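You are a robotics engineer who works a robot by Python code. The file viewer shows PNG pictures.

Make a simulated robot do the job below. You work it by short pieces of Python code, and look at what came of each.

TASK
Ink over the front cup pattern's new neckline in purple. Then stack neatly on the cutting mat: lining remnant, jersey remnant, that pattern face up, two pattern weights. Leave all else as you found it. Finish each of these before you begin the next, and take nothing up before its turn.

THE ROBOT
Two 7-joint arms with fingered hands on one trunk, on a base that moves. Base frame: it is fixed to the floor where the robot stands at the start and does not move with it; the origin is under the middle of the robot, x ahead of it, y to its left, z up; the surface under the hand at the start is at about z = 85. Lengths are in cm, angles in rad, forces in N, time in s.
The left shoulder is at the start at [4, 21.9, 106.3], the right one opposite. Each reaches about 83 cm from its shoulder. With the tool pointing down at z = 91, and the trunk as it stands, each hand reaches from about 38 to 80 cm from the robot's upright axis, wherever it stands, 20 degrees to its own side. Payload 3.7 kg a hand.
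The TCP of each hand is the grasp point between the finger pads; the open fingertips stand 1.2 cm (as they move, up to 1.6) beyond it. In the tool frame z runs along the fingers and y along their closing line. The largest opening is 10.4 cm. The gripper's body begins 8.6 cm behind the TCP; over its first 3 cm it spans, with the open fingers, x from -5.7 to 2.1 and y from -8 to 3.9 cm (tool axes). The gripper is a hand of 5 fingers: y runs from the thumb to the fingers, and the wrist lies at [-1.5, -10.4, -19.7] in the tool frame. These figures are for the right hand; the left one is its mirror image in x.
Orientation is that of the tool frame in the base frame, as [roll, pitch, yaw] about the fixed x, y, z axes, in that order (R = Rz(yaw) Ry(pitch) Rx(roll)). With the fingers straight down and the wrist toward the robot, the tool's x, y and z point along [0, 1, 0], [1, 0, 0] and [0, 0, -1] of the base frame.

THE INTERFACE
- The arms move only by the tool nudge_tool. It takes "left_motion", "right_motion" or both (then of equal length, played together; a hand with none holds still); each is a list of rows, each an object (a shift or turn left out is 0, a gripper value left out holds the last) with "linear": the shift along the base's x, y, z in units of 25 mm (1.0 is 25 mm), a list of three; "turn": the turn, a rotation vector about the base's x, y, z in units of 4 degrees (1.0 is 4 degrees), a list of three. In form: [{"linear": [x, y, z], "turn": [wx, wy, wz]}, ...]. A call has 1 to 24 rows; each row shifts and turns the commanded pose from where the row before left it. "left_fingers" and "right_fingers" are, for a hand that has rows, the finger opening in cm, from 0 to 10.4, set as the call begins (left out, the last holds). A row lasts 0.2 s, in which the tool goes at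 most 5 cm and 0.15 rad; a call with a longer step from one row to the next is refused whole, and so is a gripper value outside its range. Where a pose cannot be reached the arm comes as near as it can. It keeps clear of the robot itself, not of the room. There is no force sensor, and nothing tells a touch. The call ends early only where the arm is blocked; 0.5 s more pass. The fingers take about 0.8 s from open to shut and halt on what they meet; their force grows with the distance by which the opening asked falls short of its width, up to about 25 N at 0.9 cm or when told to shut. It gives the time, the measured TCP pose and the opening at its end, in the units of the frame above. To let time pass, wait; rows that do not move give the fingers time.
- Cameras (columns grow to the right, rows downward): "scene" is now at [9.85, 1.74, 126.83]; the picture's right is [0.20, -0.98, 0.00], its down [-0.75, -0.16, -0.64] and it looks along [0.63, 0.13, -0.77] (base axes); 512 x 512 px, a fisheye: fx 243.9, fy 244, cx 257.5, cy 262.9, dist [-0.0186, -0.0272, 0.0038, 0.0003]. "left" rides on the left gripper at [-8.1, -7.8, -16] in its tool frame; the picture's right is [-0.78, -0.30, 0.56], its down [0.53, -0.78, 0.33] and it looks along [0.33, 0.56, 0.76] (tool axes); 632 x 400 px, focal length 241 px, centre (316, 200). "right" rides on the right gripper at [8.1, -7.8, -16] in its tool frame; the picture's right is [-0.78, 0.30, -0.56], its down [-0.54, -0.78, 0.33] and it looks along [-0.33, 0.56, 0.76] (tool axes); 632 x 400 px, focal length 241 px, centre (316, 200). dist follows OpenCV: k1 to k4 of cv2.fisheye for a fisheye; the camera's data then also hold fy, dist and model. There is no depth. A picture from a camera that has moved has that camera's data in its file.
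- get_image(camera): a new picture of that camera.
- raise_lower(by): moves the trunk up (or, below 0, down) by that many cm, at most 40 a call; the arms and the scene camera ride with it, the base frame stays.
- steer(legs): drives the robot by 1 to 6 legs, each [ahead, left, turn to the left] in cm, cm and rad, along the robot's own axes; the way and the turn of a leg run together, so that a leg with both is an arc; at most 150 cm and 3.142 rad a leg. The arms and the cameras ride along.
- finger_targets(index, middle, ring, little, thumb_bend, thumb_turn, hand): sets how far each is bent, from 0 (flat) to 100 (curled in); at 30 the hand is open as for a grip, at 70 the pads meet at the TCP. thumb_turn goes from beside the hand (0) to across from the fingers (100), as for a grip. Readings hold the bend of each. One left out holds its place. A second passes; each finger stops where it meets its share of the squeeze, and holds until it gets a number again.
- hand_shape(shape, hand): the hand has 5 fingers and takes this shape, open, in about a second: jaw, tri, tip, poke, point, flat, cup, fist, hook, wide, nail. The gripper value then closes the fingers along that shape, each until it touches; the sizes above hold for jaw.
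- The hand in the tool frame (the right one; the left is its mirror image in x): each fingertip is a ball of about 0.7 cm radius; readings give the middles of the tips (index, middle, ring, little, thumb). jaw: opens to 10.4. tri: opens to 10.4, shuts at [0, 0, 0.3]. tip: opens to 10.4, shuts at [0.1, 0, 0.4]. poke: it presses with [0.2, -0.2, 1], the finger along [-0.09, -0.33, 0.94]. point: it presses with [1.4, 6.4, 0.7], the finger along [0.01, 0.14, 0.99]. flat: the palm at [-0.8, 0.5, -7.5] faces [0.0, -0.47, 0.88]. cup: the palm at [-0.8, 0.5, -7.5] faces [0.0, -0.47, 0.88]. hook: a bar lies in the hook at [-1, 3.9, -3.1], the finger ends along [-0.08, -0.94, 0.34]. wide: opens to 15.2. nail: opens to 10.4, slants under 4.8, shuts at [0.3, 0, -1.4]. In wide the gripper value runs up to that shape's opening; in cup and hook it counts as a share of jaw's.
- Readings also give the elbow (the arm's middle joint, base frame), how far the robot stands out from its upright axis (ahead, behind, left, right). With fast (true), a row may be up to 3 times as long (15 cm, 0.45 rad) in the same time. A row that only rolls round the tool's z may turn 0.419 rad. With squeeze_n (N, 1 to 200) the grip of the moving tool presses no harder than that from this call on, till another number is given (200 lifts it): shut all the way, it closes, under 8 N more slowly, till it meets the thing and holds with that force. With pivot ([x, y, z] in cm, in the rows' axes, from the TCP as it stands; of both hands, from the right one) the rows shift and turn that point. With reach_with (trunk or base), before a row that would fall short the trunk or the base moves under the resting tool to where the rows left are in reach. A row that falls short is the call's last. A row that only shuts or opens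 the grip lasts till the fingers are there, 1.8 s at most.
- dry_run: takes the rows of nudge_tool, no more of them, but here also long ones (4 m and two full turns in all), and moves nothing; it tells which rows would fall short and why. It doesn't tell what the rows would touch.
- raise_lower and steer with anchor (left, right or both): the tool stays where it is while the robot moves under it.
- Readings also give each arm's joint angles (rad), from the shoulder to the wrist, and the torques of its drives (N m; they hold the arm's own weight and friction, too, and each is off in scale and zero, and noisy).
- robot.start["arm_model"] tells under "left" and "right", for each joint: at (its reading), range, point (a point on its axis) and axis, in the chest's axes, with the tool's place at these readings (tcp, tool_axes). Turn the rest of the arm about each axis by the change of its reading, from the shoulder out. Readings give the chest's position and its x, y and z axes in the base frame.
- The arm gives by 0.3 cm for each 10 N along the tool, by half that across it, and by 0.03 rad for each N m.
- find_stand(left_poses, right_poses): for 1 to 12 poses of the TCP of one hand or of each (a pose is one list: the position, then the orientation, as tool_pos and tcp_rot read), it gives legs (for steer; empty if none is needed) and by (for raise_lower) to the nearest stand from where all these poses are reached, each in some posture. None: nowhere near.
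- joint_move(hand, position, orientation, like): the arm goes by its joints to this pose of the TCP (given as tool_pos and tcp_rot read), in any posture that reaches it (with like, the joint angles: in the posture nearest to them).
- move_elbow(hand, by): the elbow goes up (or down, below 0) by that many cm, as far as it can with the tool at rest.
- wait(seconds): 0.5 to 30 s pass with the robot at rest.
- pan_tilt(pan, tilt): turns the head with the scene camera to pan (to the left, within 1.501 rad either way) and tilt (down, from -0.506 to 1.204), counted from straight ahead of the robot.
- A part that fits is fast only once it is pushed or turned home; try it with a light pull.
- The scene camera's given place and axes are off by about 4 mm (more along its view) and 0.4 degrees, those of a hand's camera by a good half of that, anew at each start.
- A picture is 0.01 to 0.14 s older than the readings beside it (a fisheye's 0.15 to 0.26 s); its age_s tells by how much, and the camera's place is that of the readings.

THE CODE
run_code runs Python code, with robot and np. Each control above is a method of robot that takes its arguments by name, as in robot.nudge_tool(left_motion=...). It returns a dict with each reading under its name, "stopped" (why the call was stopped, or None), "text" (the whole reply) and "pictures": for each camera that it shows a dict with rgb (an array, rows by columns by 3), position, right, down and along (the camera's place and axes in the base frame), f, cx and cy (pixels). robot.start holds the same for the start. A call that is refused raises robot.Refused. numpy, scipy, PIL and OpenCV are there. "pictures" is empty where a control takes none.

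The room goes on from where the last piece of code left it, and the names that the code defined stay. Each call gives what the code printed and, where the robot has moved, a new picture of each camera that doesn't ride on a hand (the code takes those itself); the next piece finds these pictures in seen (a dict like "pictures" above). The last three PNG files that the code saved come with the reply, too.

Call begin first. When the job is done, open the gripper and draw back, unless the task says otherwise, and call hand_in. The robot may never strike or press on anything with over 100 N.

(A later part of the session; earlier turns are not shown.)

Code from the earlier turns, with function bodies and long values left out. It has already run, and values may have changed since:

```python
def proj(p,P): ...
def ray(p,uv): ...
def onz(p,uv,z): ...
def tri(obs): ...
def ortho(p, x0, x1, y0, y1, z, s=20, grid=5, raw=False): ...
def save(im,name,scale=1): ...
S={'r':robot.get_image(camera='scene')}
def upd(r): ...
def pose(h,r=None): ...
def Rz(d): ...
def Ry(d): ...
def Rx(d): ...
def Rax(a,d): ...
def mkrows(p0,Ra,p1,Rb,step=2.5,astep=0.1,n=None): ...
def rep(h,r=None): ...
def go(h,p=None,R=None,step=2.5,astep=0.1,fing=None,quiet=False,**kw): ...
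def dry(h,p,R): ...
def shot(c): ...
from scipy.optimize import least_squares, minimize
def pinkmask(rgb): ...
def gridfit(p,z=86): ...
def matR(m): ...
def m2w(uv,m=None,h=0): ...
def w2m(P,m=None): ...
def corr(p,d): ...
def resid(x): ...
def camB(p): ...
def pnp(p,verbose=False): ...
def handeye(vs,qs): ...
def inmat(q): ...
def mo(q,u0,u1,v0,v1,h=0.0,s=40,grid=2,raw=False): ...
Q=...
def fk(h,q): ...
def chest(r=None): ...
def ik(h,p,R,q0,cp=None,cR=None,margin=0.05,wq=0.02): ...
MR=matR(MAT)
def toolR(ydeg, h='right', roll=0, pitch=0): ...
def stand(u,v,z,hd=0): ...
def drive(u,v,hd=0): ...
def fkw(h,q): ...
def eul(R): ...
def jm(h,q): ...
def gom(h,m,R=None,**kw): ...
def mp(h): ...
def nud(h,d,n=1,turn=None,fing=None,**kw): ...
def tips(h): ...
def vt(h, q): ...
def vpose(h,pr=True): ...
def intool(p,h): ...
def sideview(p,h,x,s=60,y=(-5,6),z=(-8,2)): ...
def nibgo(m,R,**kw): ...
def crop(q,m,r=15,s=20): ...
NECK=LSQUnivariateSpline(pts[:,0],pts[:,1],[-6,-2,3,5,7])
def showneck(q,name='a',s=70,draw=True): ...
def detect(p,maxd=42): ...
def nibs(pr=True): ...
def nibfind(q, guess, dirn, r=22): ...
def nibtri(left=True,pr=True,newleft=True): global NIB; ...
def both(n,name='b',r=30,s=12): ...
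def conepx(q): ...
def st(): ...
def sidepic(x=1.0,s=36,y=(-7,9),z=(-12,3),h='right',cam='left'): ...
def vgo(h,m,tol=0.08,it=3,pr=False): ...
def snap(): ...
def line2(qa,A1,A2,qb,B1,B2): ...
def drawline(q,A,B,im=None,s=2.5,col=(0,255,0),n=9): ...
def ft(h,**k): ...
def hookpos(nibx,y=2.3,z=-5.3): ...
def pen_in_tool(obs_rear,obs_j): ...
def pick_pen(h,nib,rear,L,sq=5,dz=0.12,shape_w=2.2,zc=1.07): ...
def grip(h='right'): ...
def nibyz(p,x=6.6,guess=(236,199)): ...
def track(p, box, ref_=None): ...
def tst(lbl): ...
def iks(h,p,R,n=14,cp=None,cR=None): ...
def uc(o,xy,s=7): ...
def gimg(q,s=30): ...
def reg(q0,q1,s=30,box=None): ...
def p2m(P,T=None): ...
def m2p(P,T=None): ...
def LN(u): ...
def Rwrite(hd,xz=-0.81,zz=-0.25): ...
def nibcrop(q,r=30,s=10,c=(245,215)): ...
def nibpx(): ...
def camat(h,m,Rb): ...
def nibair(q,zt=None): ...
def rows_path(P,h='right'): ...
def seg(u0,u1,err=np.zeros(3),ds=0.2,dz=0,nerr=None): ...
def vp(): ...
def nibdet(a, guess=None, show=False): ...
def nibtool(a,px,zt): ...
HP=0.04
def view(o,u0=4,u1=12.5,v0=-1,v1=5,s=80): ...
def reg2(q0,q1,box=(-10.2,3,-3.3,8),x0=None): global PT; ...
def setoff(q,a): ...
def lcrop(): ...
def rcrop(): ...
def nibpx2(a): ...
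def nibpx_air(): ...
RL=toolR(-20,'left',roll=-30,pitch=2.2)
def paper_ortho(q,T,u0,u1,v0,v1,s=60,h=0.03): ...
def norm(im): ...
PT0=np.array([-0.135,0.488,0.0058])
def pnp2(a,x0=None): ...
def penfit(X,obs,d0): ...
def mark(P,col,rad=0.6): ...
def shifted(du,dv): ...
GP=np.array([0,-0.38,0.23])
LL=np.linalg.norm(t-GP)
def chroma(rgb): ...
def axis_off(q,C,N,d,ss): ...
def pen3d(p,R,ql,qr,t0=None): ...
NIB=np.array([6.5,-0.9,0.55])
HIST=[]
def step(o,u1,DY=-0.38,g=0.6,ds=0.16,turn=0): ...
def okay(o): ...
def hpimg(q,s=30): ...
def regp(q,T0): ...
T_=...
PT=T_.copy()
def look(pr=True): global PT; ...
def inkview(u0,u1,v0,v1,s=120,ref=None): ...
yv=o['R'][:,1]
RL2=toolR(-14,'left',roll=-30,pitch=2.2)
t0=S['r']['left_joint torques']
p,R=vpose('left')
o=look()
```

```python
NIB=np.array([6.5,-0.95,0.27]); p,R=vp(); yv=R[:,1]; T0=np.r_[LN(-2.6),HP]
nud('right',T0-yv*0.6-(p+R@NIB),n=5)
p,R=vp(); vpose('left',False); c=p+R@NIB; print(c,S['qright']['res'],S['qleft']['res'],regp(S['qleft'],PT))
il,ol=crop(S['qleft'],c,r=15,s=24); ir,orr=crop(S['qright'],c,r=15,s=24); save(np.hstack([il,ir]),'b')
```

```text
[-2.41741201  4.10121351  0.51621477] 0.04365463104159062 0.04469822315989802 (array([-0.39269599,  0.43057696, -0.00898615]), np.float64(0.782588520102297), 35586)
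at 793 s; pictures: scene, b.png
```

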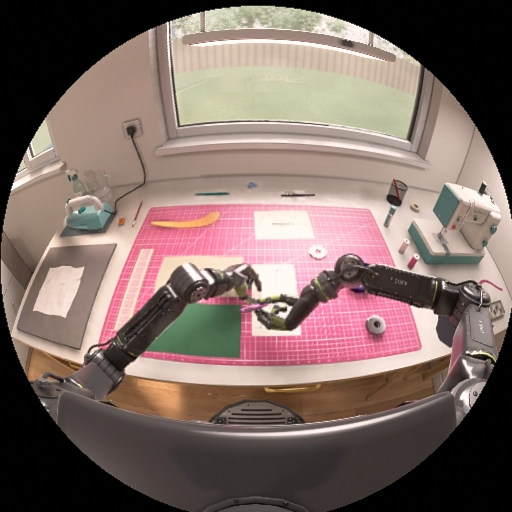

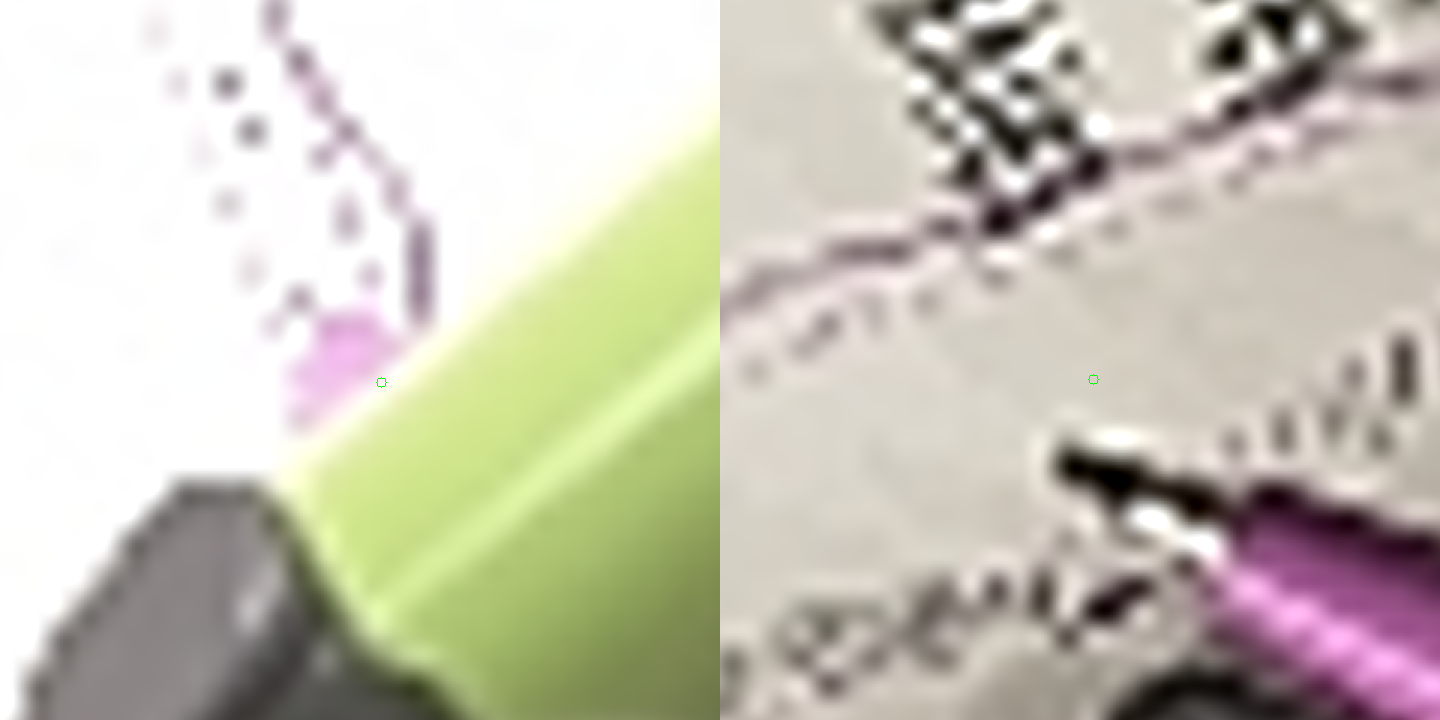

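```python
def pen3e(p,R,ql,qr,a,t0):
    y=np.array(t0[1:]); C=chroma(ql['rgb']); tl=intool(a,'right')
    px=nibdet(a,proj(tl,t0)+np.array([0.5,0.5]))
    def mk(y):
        tt=np.array([np.sqrt(LL**2-((y-GP[1:])**2).sum()),*y]); N=p+R@tt; d=R@(tt-GP)/LL; return tt,N,d
    nr=np.array([-0.41,0.912])
    for it in range(4):
        tt,N,d=mk(y); ob=axis_off(ql,C,N,d,np.arange(1.0,3.6,0.15))
        if len(ob)<6: ob=[]
        def f(y):
            tt,N,d=mk(y); return np.r_[[(proj(ql,N-d*s)-c)@n for s,c,n in ob],3*(proj(tl,tt)-px)@nr,(y[1]-t0[2])*2]
        r=least_squares(f,y,loss='soft_l1',f_scale=0.5); y=r.x
    tt,N,d=mk(y); return tt,N,[len(ob),round(float((proj(tl,tt)-px)@np.array([-0.912,-0.41])),1)],np.median(abs(r.fun))
def look(pr=True,mode='e'):
    global PT
    p,R=vp(); vpose('left',False); T_,c_,n_=regp(S['qleft'],PT)
    if c_>0.75 and np.linalg.norm(T_[:2]-PT[:2])<0.4: PT=T_
    if mode=='e': tt,N,ns,res=pen3e(p,R,inmat(S['qleft']),inmat(S['qright']),S['rawright'],S['tt'])
    else: tt,N,ns,res=pen3d(p,R,inmat(S['qleft']),inmat(S['qright']),S['tt'])
    if res<1: S['tt']=tt
    pp=m2p(N); sl_=float(NECK(pp[0]+0.05)-NECK(pp[0]-0.05))/0.1; ct=float(pp[1]-NECK(pp[0]))/np.hypot(1,sl_)
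    o=dict(p=p,R=R,tt=tt,N=N,u=pp[0],ct=ct,dy=tt[1]+0.9,res=res,ns=ns,rres=S['qright']['res'],PT=PT.copy()); HIST.append(o)
    if pr: print('u %.2f ct %.2f h %.2f | dy %.2f z %.2f | n %s res %.2f pnp %.2f w %.2f | PT %s c %.2f hd %.0f'%(pp[0],ct,N[2],o['dy'],tt[2],ns,res,o['rres'],S['r']['right_grip_width'],np.round(PT,3),c_,np.degrees(np.arctan2(R[1,1],R[0,1]))%360))
    return o
S['tt']=np.array([6.48,-1.2,0.28]); o=look()
T0=np.r_[LN(-2.7),HP]+np.array([0.02,0.05,0])
nud('right',T0-yv*0.25-o['N'],n=3); o=look()
nud('right',T0-o['N']+yv*0.25,n=3); o=look()
il,ol=crop(S['qleft'],o['N'],r=15,s=24); ir,orr=crop(S['qright'],o['N'],r=15,s=24); save(np.hstack([il,ir]),'b')
```

```text
u -1.86 ct 0.21 h 0.67 | dy -0.30 z 0.28 | n [0, 0.6] res 0.00 pnp 0.04 w 0.87 | PT [-0.389  0.431 -0.009] c 0.80 hd 171
u -2.47 ct 0.13 h 0.03 | dy -0.33 z 0.28 | n [0, 0.5] res 0.00 pnp 0.05 w 0.87 | PT [-0.384  0.426 -0.009] c 0.92 hd 171
u -2.86 ct 0.07 h 0.04 | dy -0.30 z 0.28 | n [0, 0.5] res 0.00 pnp 0.04 w 0.87 | PT [-0.388  0.433 -0.009] c 0.80 hd 171
at 795 s; pictures: scene, b.png
```

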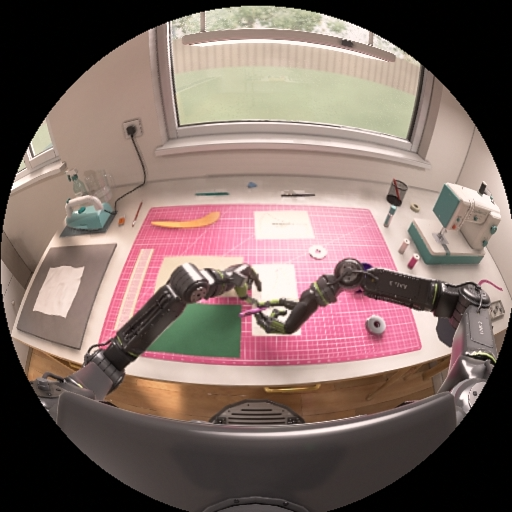

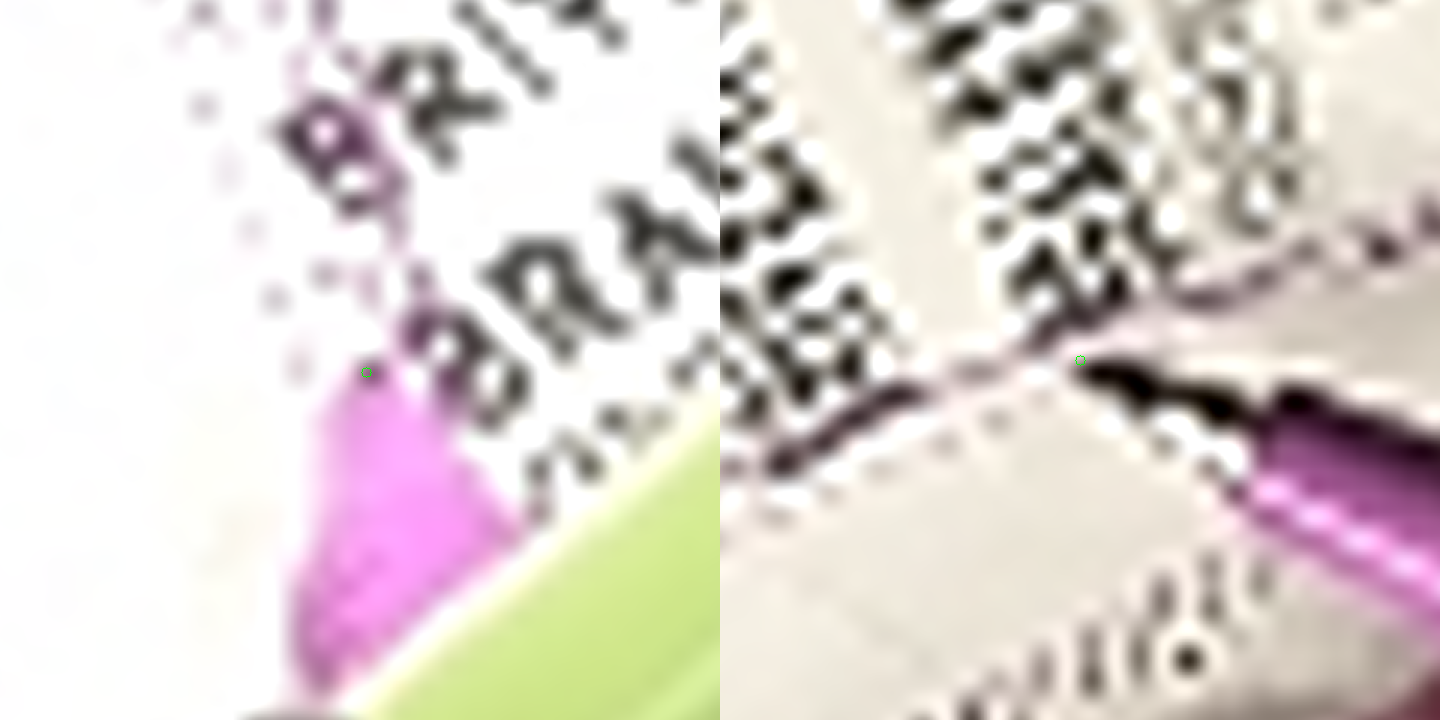

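```python
nud('right',yv*0.3,n=2); o=look()
if o['dy']>-0.45: nud('right',yv*0.2,n=2); o=look()
def step(o,u1,DY=-0.55,g=0.35,ds=0.16,ct0=0.05,mode='e',lead=0.06):
    u0=o['u']; tg=LN(u0-0.05)-LN(u0+0.05); tg/=np.linalg.norm(tg); nl=np.array([tg[1],-tg[0],0.0]); nl*=np.sign(nl[1])
    err=-g*(o['ct']-ct0)*nl+o['R'][:,1]*0.5*(o['dy']-DY)
    n=max(2,int(np.ceil(abs(u1-u0)/ds-1e-6))); us=np.linspace(u0,u1,n+1); P=np.c_[LN(us),np.zeros(n+1)]
    P=P+(np.arange(n+1)/n)[:,None]*err; P[1:-1]+=lead*nl
    r=upd(robot.nudge_tool(right_motion=rows_path(P)))
    if r['stopped']: print('STOP',r['stopped'])
    return look(mode=mode)
def okay(o): return abs(o['ct'])<0.22 and -0.9<o['dy']<-0.3 and -0.15<o['tt'][2]<1.0 and o['res']<0.6 and o['rres']<0.2 and o['N'][2]<0.13
for u1 in (-4.1,-5.3,-6.5):
    o=step(o,u1)
    if not okay(o): break
inkview(-9.5,-1,3,7,s=110,ref=Q['g1'])
```

```text
u -2.99 ct 0.06 h -0.04 | dy -0.48 z 0.35 | n [9, 0.5] res 0.07 pnp 0.04 w 0.90 | PT [-0.39   0.432 -0.009] c 0.93 hd 171
u -4.27 ct -0.09 h -0.03 | dy -0.51 z 0.26 | n [14, 1.2] res 0.21 pnp 0.04 w 0.90 | PT [-0.385  0.436 -0.01 ] c 0.86 hd 171
u -5.21 ct 0.11 h -0.05 | dy -0.54 z 0.26 | n [16, 0.7] res 0.24 pnp 0.05 w 0.90 | PT [-0.385  0.434 -0.01 ] c 0.91 hd 171
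u -6.52 ct -0.08 h -0.04 | dy -0.51 z 0.23 | n [18, 0.8] res 0.32 pnp 0.04 w 0.88 | PT [-0.39   0.433 -0.01 ] c 0.92 hd 171
at 801 s; pictures: scene, a.png
```

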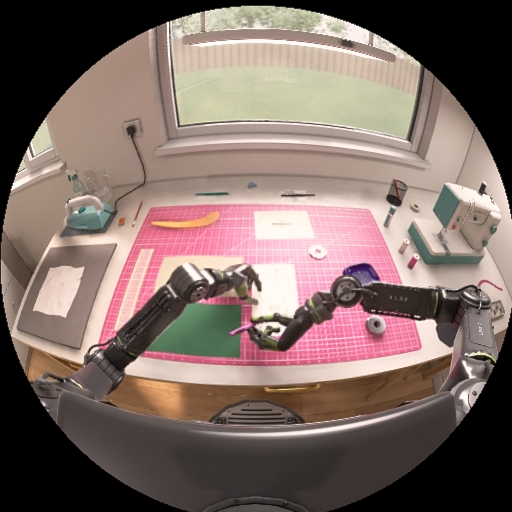

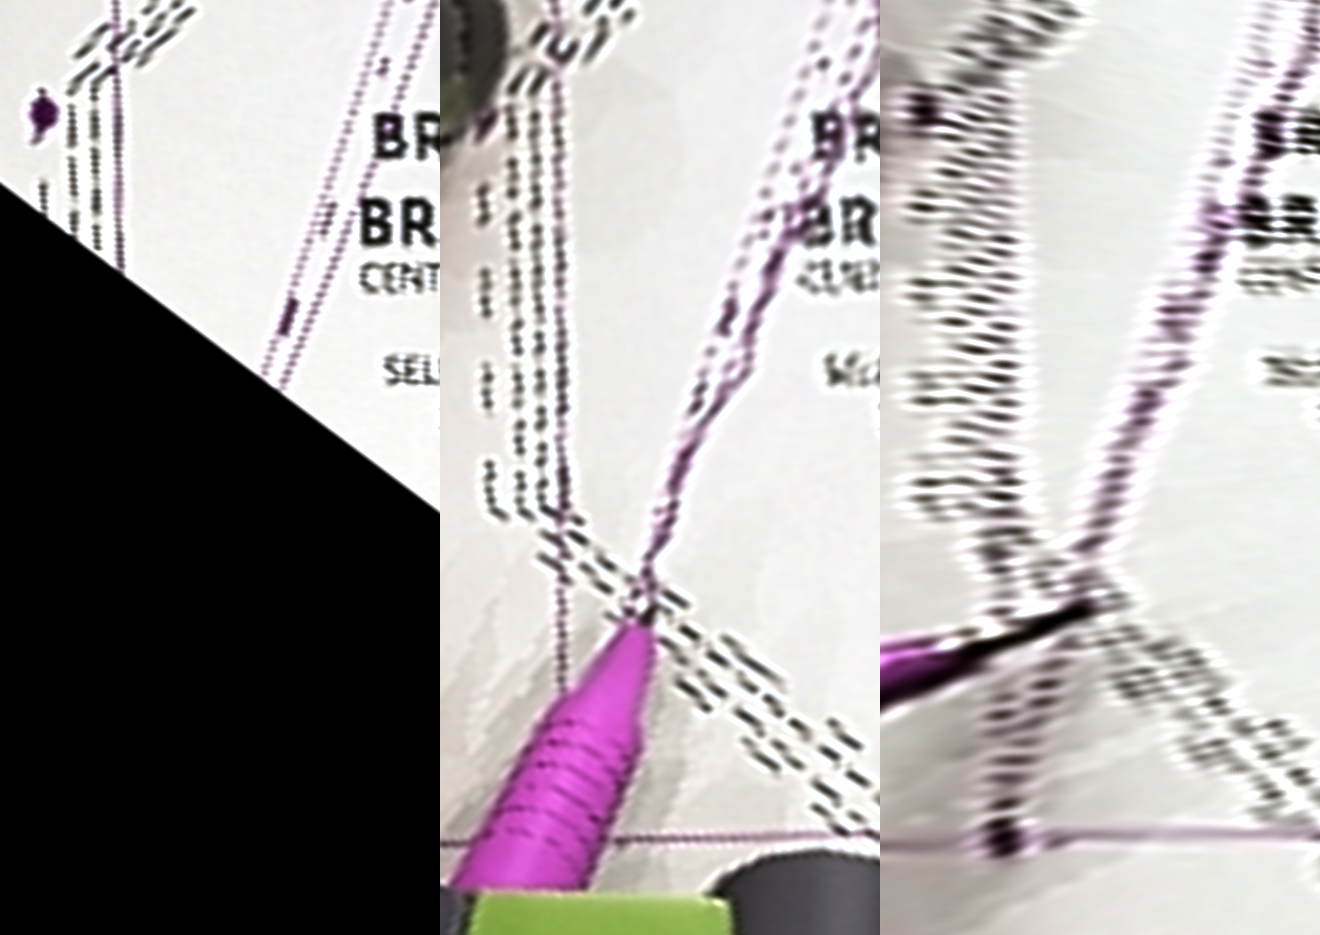

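```python
o=step(o,-7.6,g=0.5)
if okay(o): o=step(o,-8.72,g=0.5,lead=0.04)
if o['u']>-8.6 and okay(o): o=step(o,-8.72,g=0.5,lead=0)
yv=o['R'][:,1]; nud('right',-yv*0.6,n=3); nud('right',[0,0,0.8],n=2)
nud('right',[1,-6,0.7],n=9); print(grip())
vpose('left'); T_,c_,n_=regp(S['qleft'],PT); print(T_,c_); PT=T_; Q['h1']=S['qleft']
save(S['qleft']['rgb'],'b',2)
save(np.hstack([norm(paper_ortho(q,T,-9.5,1,2,7,s=100)) for q,T in ((Q['e1'],PT0),(S['qleft'],PT))]),'a')
```

```text
u -7.63 ct 0.04 h -0.04 | dy -0.58 z 0.23 | n [18, 1.5] res 0.51 pnp 0.04 w 0.88 | PT [-0.389  0.43  -0.009] c 0.96 hd 171
u -8.75 ct 0.05 h -0.02 | dy -0.39 z 0.26 | n [11, 0.4] res 0.27 pnp 0.05 w 0.88 | PT [-0.406  0.438 -0.009] c 0.91 hd 171
(0.88, [[0.89, 0.68, 0.43], [-0.77, 0.88, 0.38], [-0.11, -1.52, 0.39]])
vis [0.186 7.313 1.204] n 227 read [0.23 7.44 1.24] rot [ 0.15 -0.06  0.14]
[-0.40062373  0.43415624 -0.00889153] 0.9619540148313609
at 809 s; pictures: scene, b.png, a.png
```

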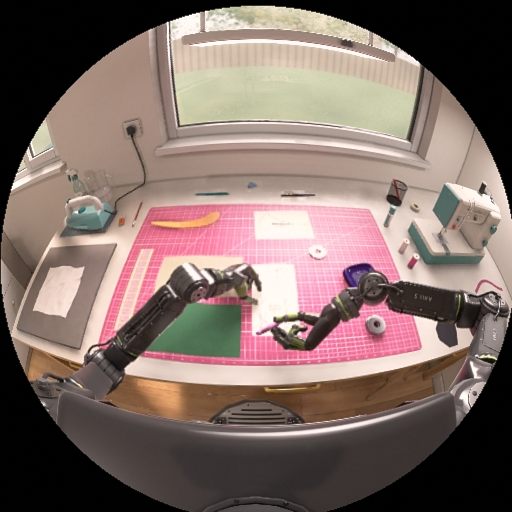

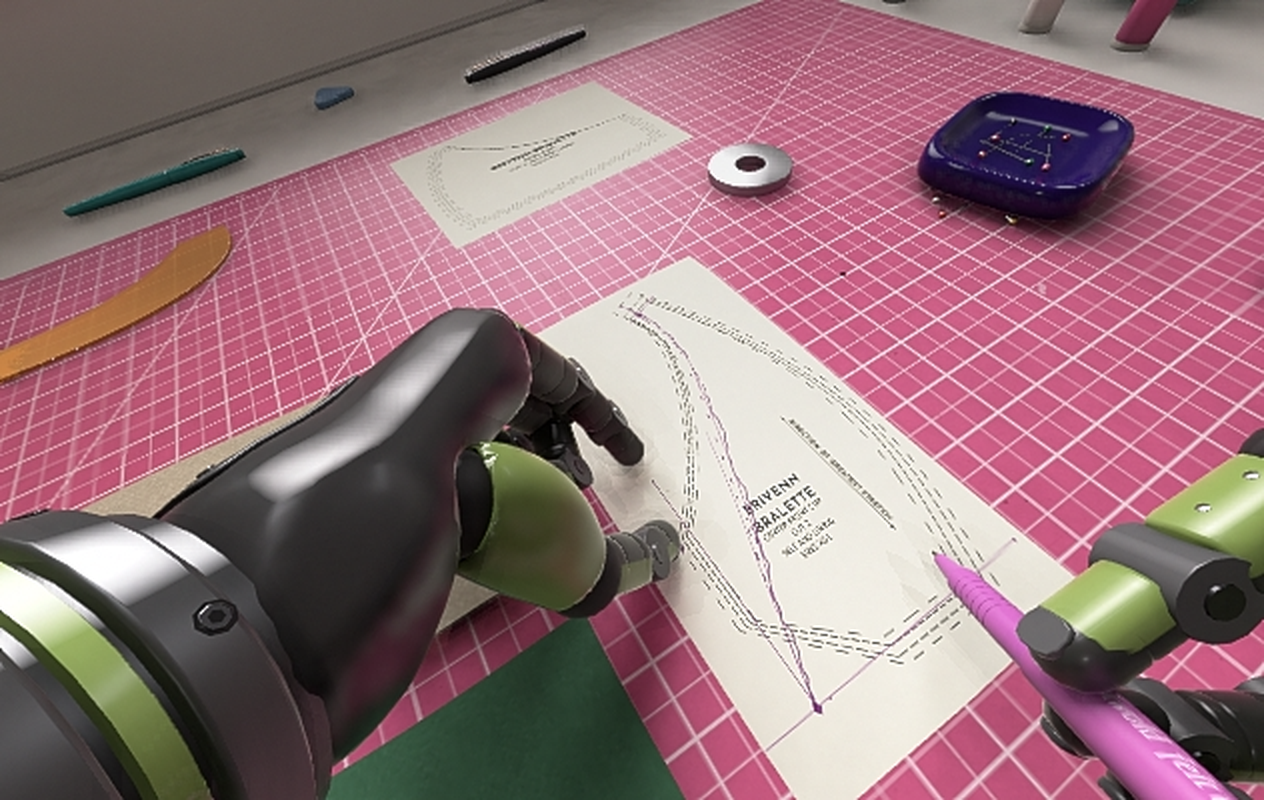

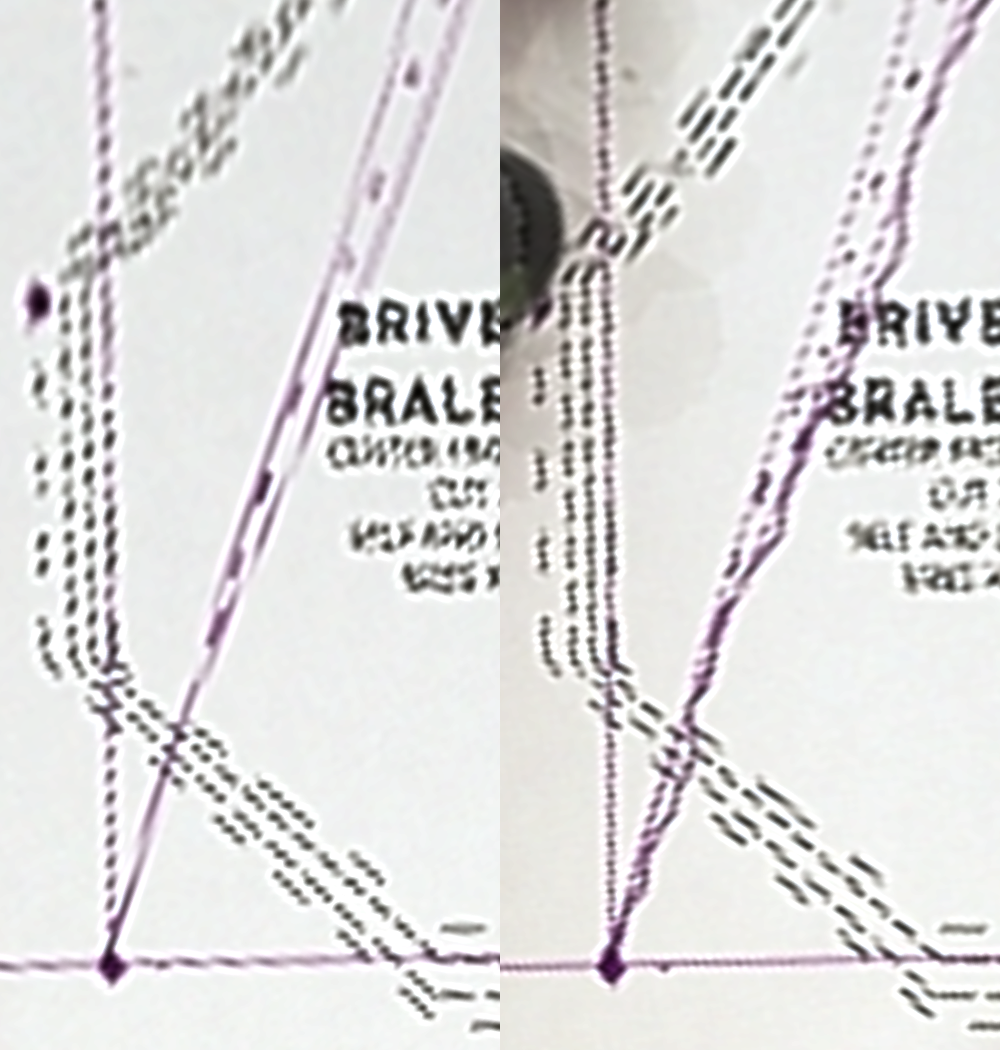

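```python
nud('left',[0,0,0.8],n=3); nud('left',[0,0,0.8],n=2)
gom('left',[7.4,7.3,2.2],RL,step=0.8,quiet=True); rep('left')
p,R=vgo('left',[7.3,7.0,1.5],it=2)
Q['h2']=S['qleft']
nud('left',[0,0,-0.4],n=3); p,R=vpose('left'); t0=S['r']['left_joint torques']
nud('left',[0,0,1.15-p[2]-0.3],n=2); p,R=vpose('left'); print(t0,S['r']['left_joint torques'],np.round((np.array(S['r']['left_fingertips'])@R.T+p)[[0,4]],2))
T_,c_,n_=regp(S['qleft'],PT); print(T_,c_); PT=T_; Q['h3']=S['qleft']
save(np.hstack([norm(paper_ortho(q,T,0,11.3,0,3.6,s=110)) for q,T in ((Q['g1'],np.array([-0.226,0.481,0.003])),(Q['h1'],PT),(Q['h2'],PT),(Q['h3'],PT))]),'a')
```

```text
left [64.47, 20.95, 87.52] [3.098, 0.527, 0.998] w 2.59 q [0.63, 0.365, -0.735, 1.606, 0.857, -1.018, 0.517] elb [42.41, 58.56, 97.24] stop None
vis [7.328 6.979 1.478] n 238 read [7.36 7.24 1.39] rot [ 0.1  -0.11 -0.03]
vis [7.237 7.073 1.22 ] n 238 read [7.28 7.24 1.2 ] rot [ 0.06 -0.16 -0.01]
vis [7.31  7.131 1.076] n 234 read [7.33 7.2  1.14] rot [ 0.07 -0.2  -0.03]
[10.17, 0.86, 4.73, 5.75, 0.13, 0.69, -0.12] [8.13, 0.35, 2.52, 3.84, -0.31, 0.26, -0.18] [[9.11 6.2  0.75]
 [5.32 7.59 0.88]]
[-0.40113641  0.43409842 -0.00872948] 0.9796328963869672
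at 816 s; pictures: scene, a.png
```

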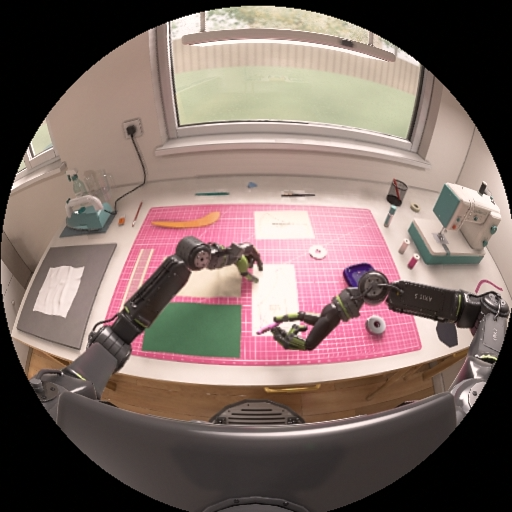

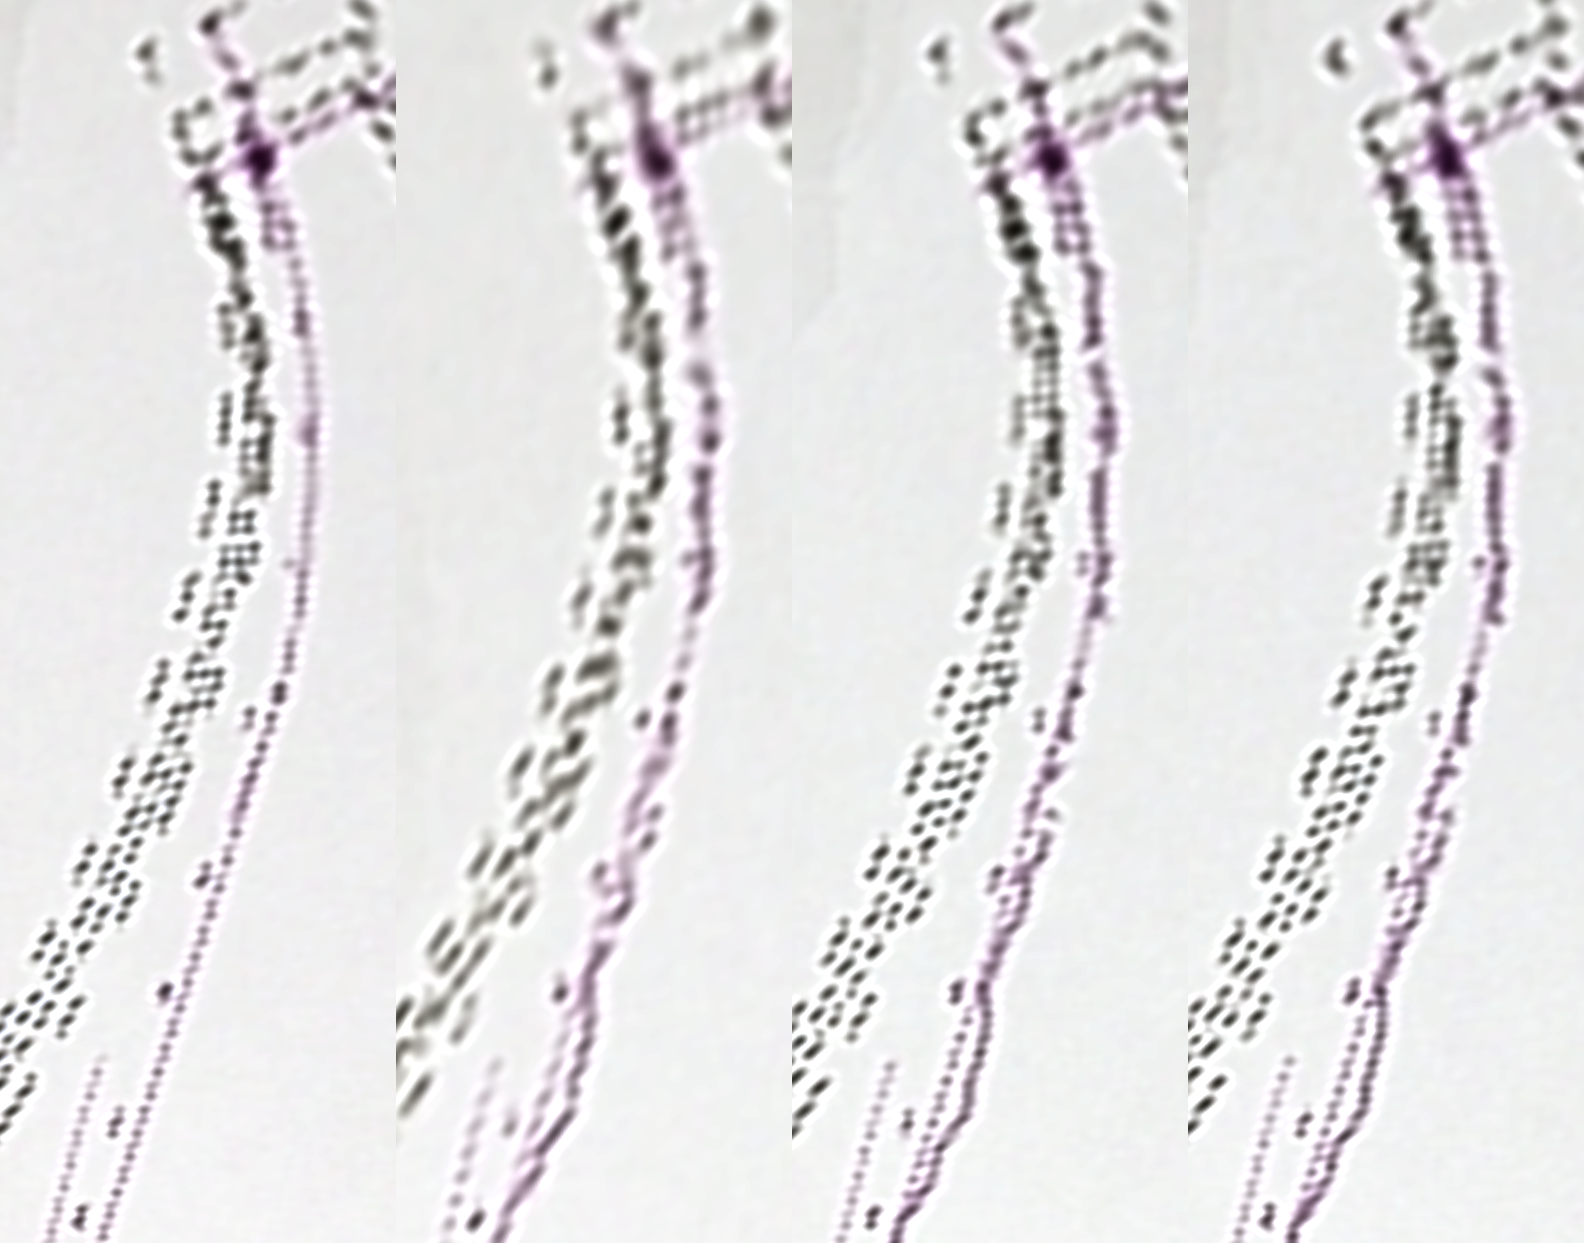

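```python
RD=Rwrite(179); NIB=np.array([6.48,-1.2,0.28]); S['tt']=NIB.copy()
nibgo([2,-0.5,1.6],RD,step=0.6,astep=0.04,quiet=True)
Rm=MR.T@RD; yv=Rm[:,1]; T0=np.r_[LN(8.7),HP]
nibgo(T0-yv*1.6,RD,step=0.6,quiet=True); rep('right')
o=look(mode='d'); o=look()
nud('right',T0-yv*0.7-o['N'],n=3); o=look(mode='d'); o=look()
il,ol=crop(S['qleft'],o['N'],r=15,s=24); ir,orr=crop(S['qright'],o['N'],r=15,s=24); save(np.hstack([il,ir]),'b'); print(S['r']['left_joint torques'])
```

```text
right [61.45, 16.98, 90.99] [-2.012, 0.934, -0.75] w 0.88 q [1.18, 0.586, -1.468, 1.171, -0.778, 1.316, -0.45] elb [35.07, -11.11, 109.99] stop None
u 10.02 ct -0.34 h 0.82 | dy -0.31 z 0.52 | n [18, 8] res 0.84 pnp 0.06 w 0.88 | PT [-0.401  0.43  -0.011] c 0.93 hd 179
u 9.96 ct -0.35 h 0.78 | dy -0.23 z 0.49 | n [18, 0.9] res 0.84 pnp 0.06 w 0.88 | PT [-0.401  0.431 -0.01 ] c 0.96 hd 179
u 9.30 ct 0.13 h 0.43 | dy -0.24 z 0.67 | n [14, 9] res 0.55 pnp 0.06 w 0.88 | PT [-0.402  0.427 -0.011] c 0.89 hd 179
u 9.24 ct 0.10 h 0.39 | dy -0.17 z 0.64 | n [14, 1.1] res 0.67 pnp 0.06 w 0.88 | PT [-0.4    0.431 -0.01 ] c 0.95 hd 179
[7.8, 2.68, 3.09, 2.69, -1.04, 0.1, -0.26]
at 824 s; pictures: scene, b.png
```

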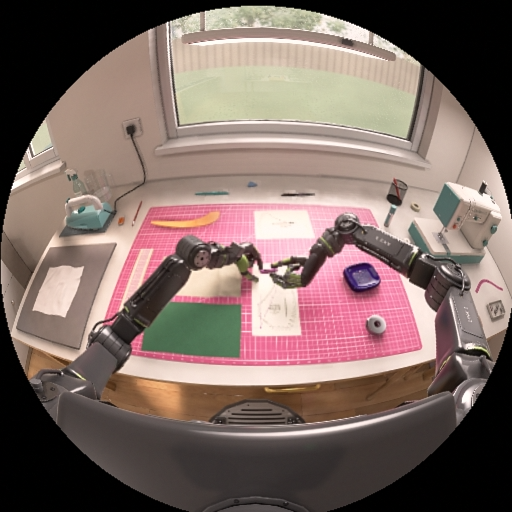

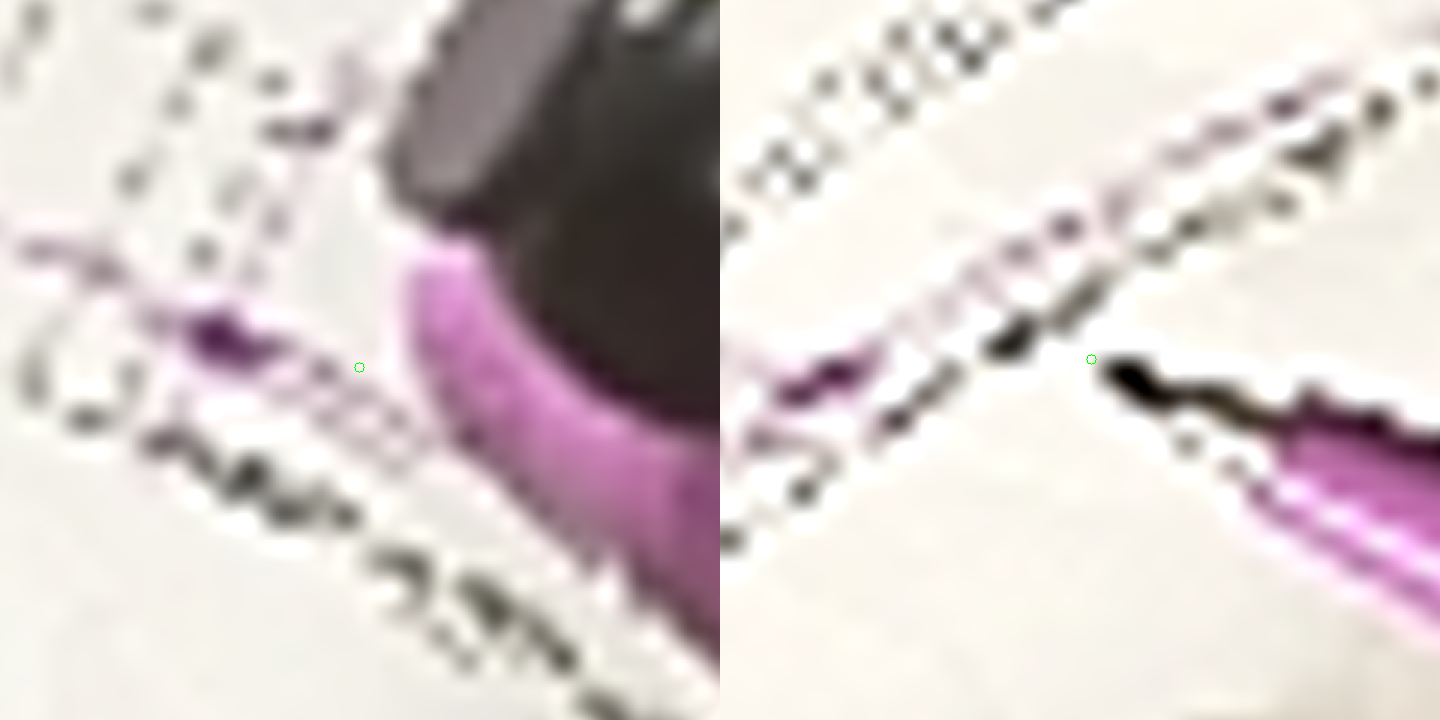

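```python
USEL=[False]; _axis_off=axis_off
def axis_off(q,C,N,d,ss):
    if q['cam']=='left' and not USEL[0]: return []
    return _axis_off(q,C,N,d,ss)
S['tt']=np.array([6.48,-1.15,0.28]); o=look()
T0=np.r_[LN(8.7),HP]+np.array([0,0.02,0])
nud('right',T0-yv*0.35-o['N'],n=3); o=look()
nud('right',T0-o['N']+yv*0.15,n=3); o=look()
for k in range(2):
    if o['dy']>-0.42: nud('right',yv*min(0.3,0.52+o['dy']),n=2); o=look()
ir,orr=crop(S['qright'],o['N'],r=15,s=24); save(ir,'b')
```

```text
u 9.30 ct -0.24 h 0.56 | dy -0.32 z 0.28 | n [0, 0.6] res 0.00 pnp 0.06 w 0.88 | PT [-0.401  0.428 -0.011] c 0.94 hd 179
u 8.94 ct -0.02 h 0.16 | dy -0.32 z 0.28 | n [0, 0.5] res 0.00 pnp 0.06 w 0.88 | PT [-0.401  0.431 -0.01 ] c 0.94 hd 179
u 8.65 ct -0.07 h 0.00 | dy -0.48 z 0.28 | n [0, 0.5] res 0.00 pnp 0.05 w 0.88 | PT [-0.411  0.43  -0.01 ] c 0.93 hd 179
at 826 s; pictures: scene, b.png
```

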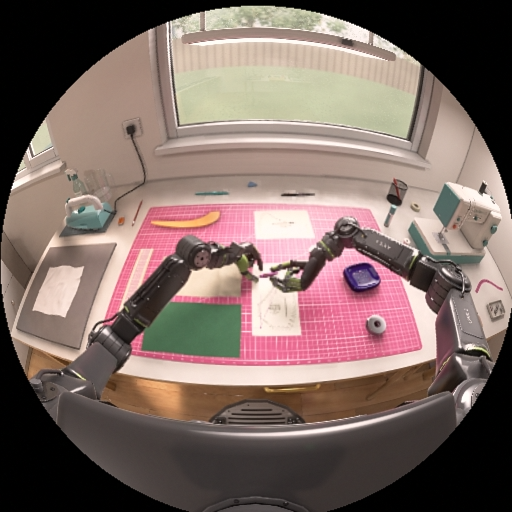

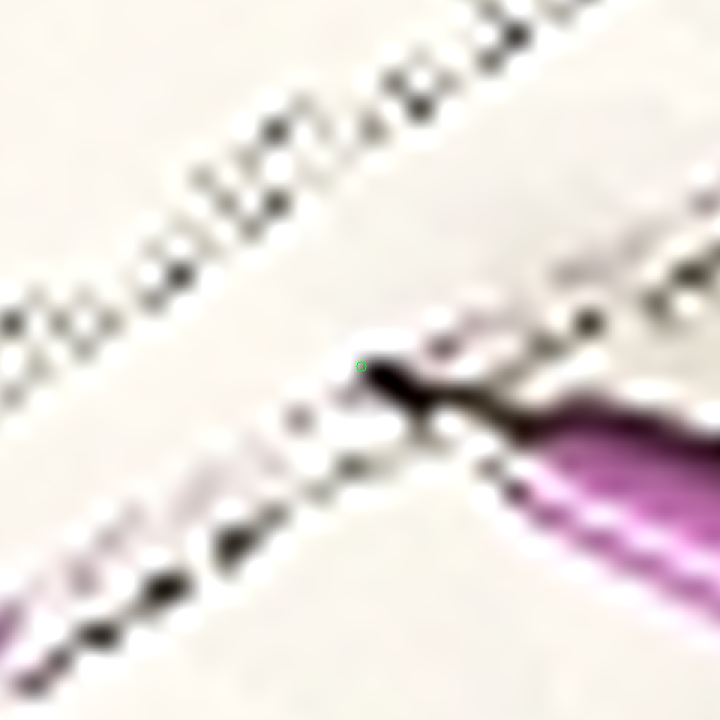

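```python
for u1 in (7.7,6.7,5.6,4.5,3.4,2.3):
    USEL[0]=u1<3
    o=step(o,u1,DY=-0.58,g=0.4,ct0=0.03 if u1>6 else 0.08,lead=0.0 if u1>6 else 0.06)
    if not okay(o): break
inkview(1,10.5,0,3.2,s=110,ref=Q['g1'])
```

```text
u 7.76 ct -0.06 h 0.02 | dy -0.39 z 0.28 | n [0, 0.3] res 0.00 pnp 0.07 w 0.88 | PT [-0.411  0.427 -0.011] c 0.90 hd 179
u 6.63 ct 0.07 h -0.03 | dy -0.52 z 0.28 | n [0, 0.7] res 0.00 pnp 0.06 w 0.87 | PT [-0.416  0.429 -0.009] c 0.92 hd 179
u 5.60 ct -0.07 h -0.01 | dy -0.40 z 0.28 | n [0, 4.7] res 0.00 pnp 0.06 w 0.87 | PT [-0.421  0.43  -0.01 ] c 0.93 hd 179
u 4.47 ct -0.04 h 0.01 | dy -0.48 z 0.28 | n [0, 0.5] res 0.00 pnp 0.08 w 0.87 | PT [-0.447  0.437 -0.006] c 0.78 hd 179
u 3.41 ct 0.15 h -0.08 | dy -0.53 z 0.28 | n [0, 0.7] res 0.00 pnp 0.08 w 0.86 | PT [-0.466  0.457 -0.009] c 0.83 hd 179
u 2.22 ct 0.16 h -0.06 | dy -0.47 z 0.29 | n [18, 4.8] res 0.38 pnp 0.08 w 0.86 | PT [-0.458  0.456 -0.009] c 0.85 hd 179
at 837 s; pictures: scene, a.png
```

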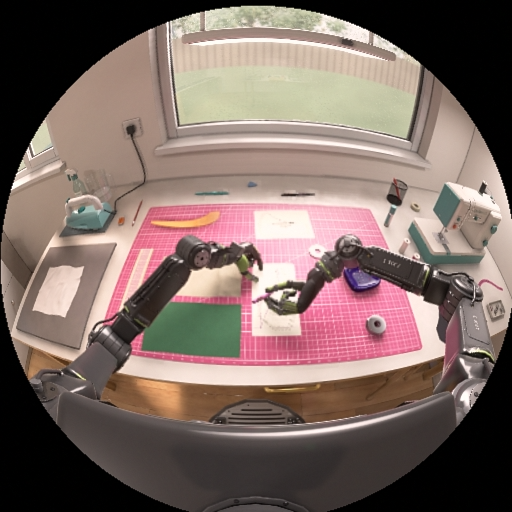

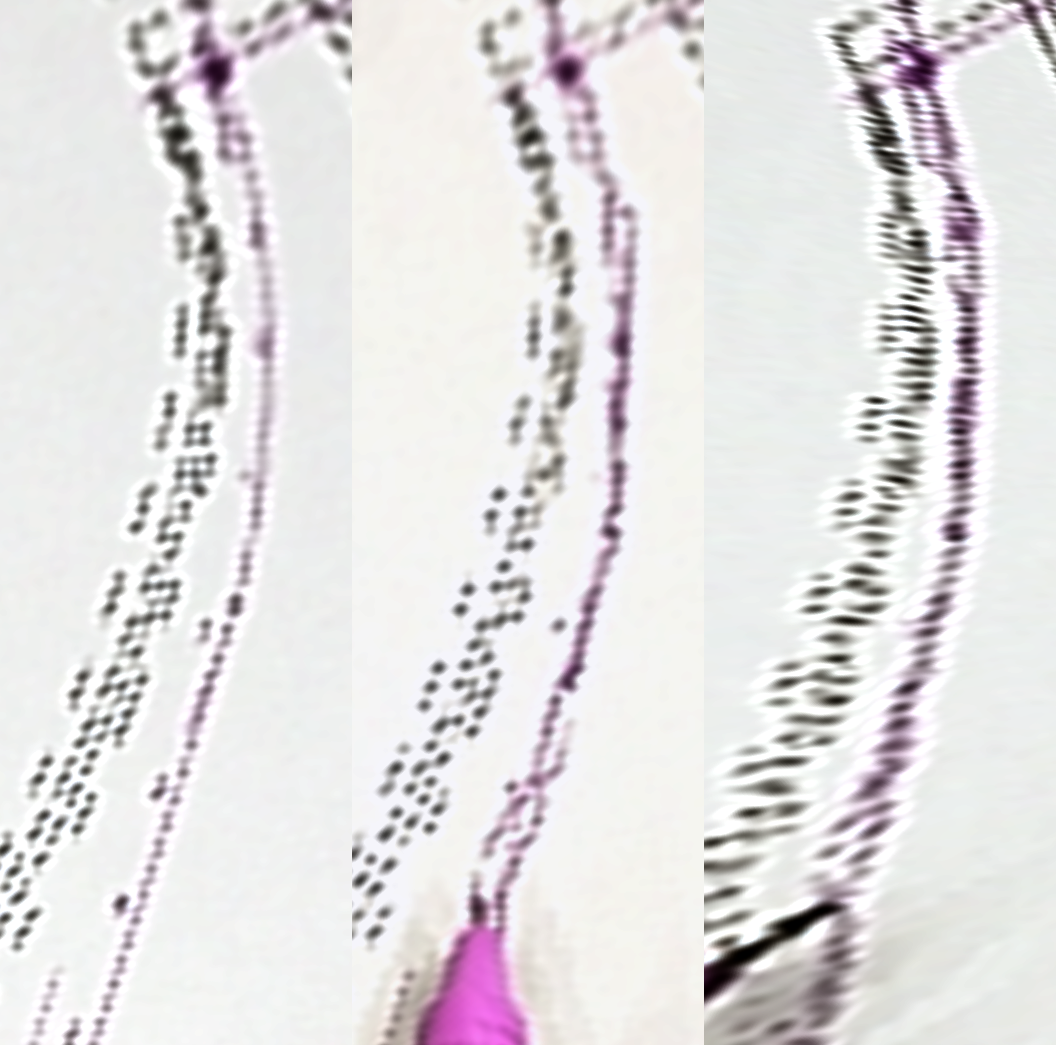

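```python
USEL[0]=True; o=look(mode='d')
for u1 in (1.1,0.0,-1.1,-2.2):
    o=step(o,u1,DY=-0.6,g=0.45,ct0=0.05,lead=0.04,mode='d')
    if not okay(o): break
yv=o['R'][:,1]; nud('right',-yv*0.6,n=3); nud('right',[0,0,0.8],n=2)
nud('right',[-2,-10,0.8],n=14); print(grip())
vpose('left'); T_,c_,n_=regp(S['qleft'],PT); print(T_,c_); PT=T_; Q['h4']=S['qleft']
save(np.hstack([norm(paper_ortho(q,T,-5,11.3,0,5.4,s=80)) for q,T in ((Q['g1'],np.array([-0.226,0.481,0.003])),(Q['h3'],np.array([-0.401,0.434,-0.0087])),(S['qleft'],PT))]),'a')
```

```text
u 2.31 ct 0.21 h 0.01 | dy -0.58 z 0.31 | n [18, 8] res 0.24 pnp 0.07 w 0.86 | PT [-0.46   0.457 -0.009] c 0.85 hd 179
u 1.01 ct 0.03 h 0.01 | dy -0.62 z 0.27 | n [18, 9] res 0.36 pnp 0.05 w 0.86 | PT [-0.462  0.457 -0.009] c 0.93 hd 179
u -0.03 ct 0.06 h 0.03 | dy -0.50 z 0.33 | n [18, 9] res 0.49 pnp 0.06 w 0.86 | PT [-0.467  0.452 -0.009] c 0.94 hd 179
u -1.11 ct 0.11 h 0.01 | dy -0.51 z 0.29 | n [18, 8] res 0.45 pnp 0.05 w 0.86 | PT [-0.467  0.45  -0.009] c 0.91 hd 179
u -2.17 ct 0.09 h 0.00 | dy -0.55 z 0.39 | n [18, 6] res 0.53 pnp 0.06 w 0.81 | PT [-0.467  0.451 -0.008] c 0.91 hd 179
(0.81, [[0.96, 0.58, 0.48], [-0.77, 0.79, 0.43], [-0.11, -1.52, 0.39]])
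vis [7.29  7.037 1.211] n 242 read [7.19 7.16 1.27] rot [ 0.14 -0.08 -0.03]
[-0.46626909  0.45052214 -0.00858776] 0.8929973104153441
at 849 s; pictures: scene, a.png
```

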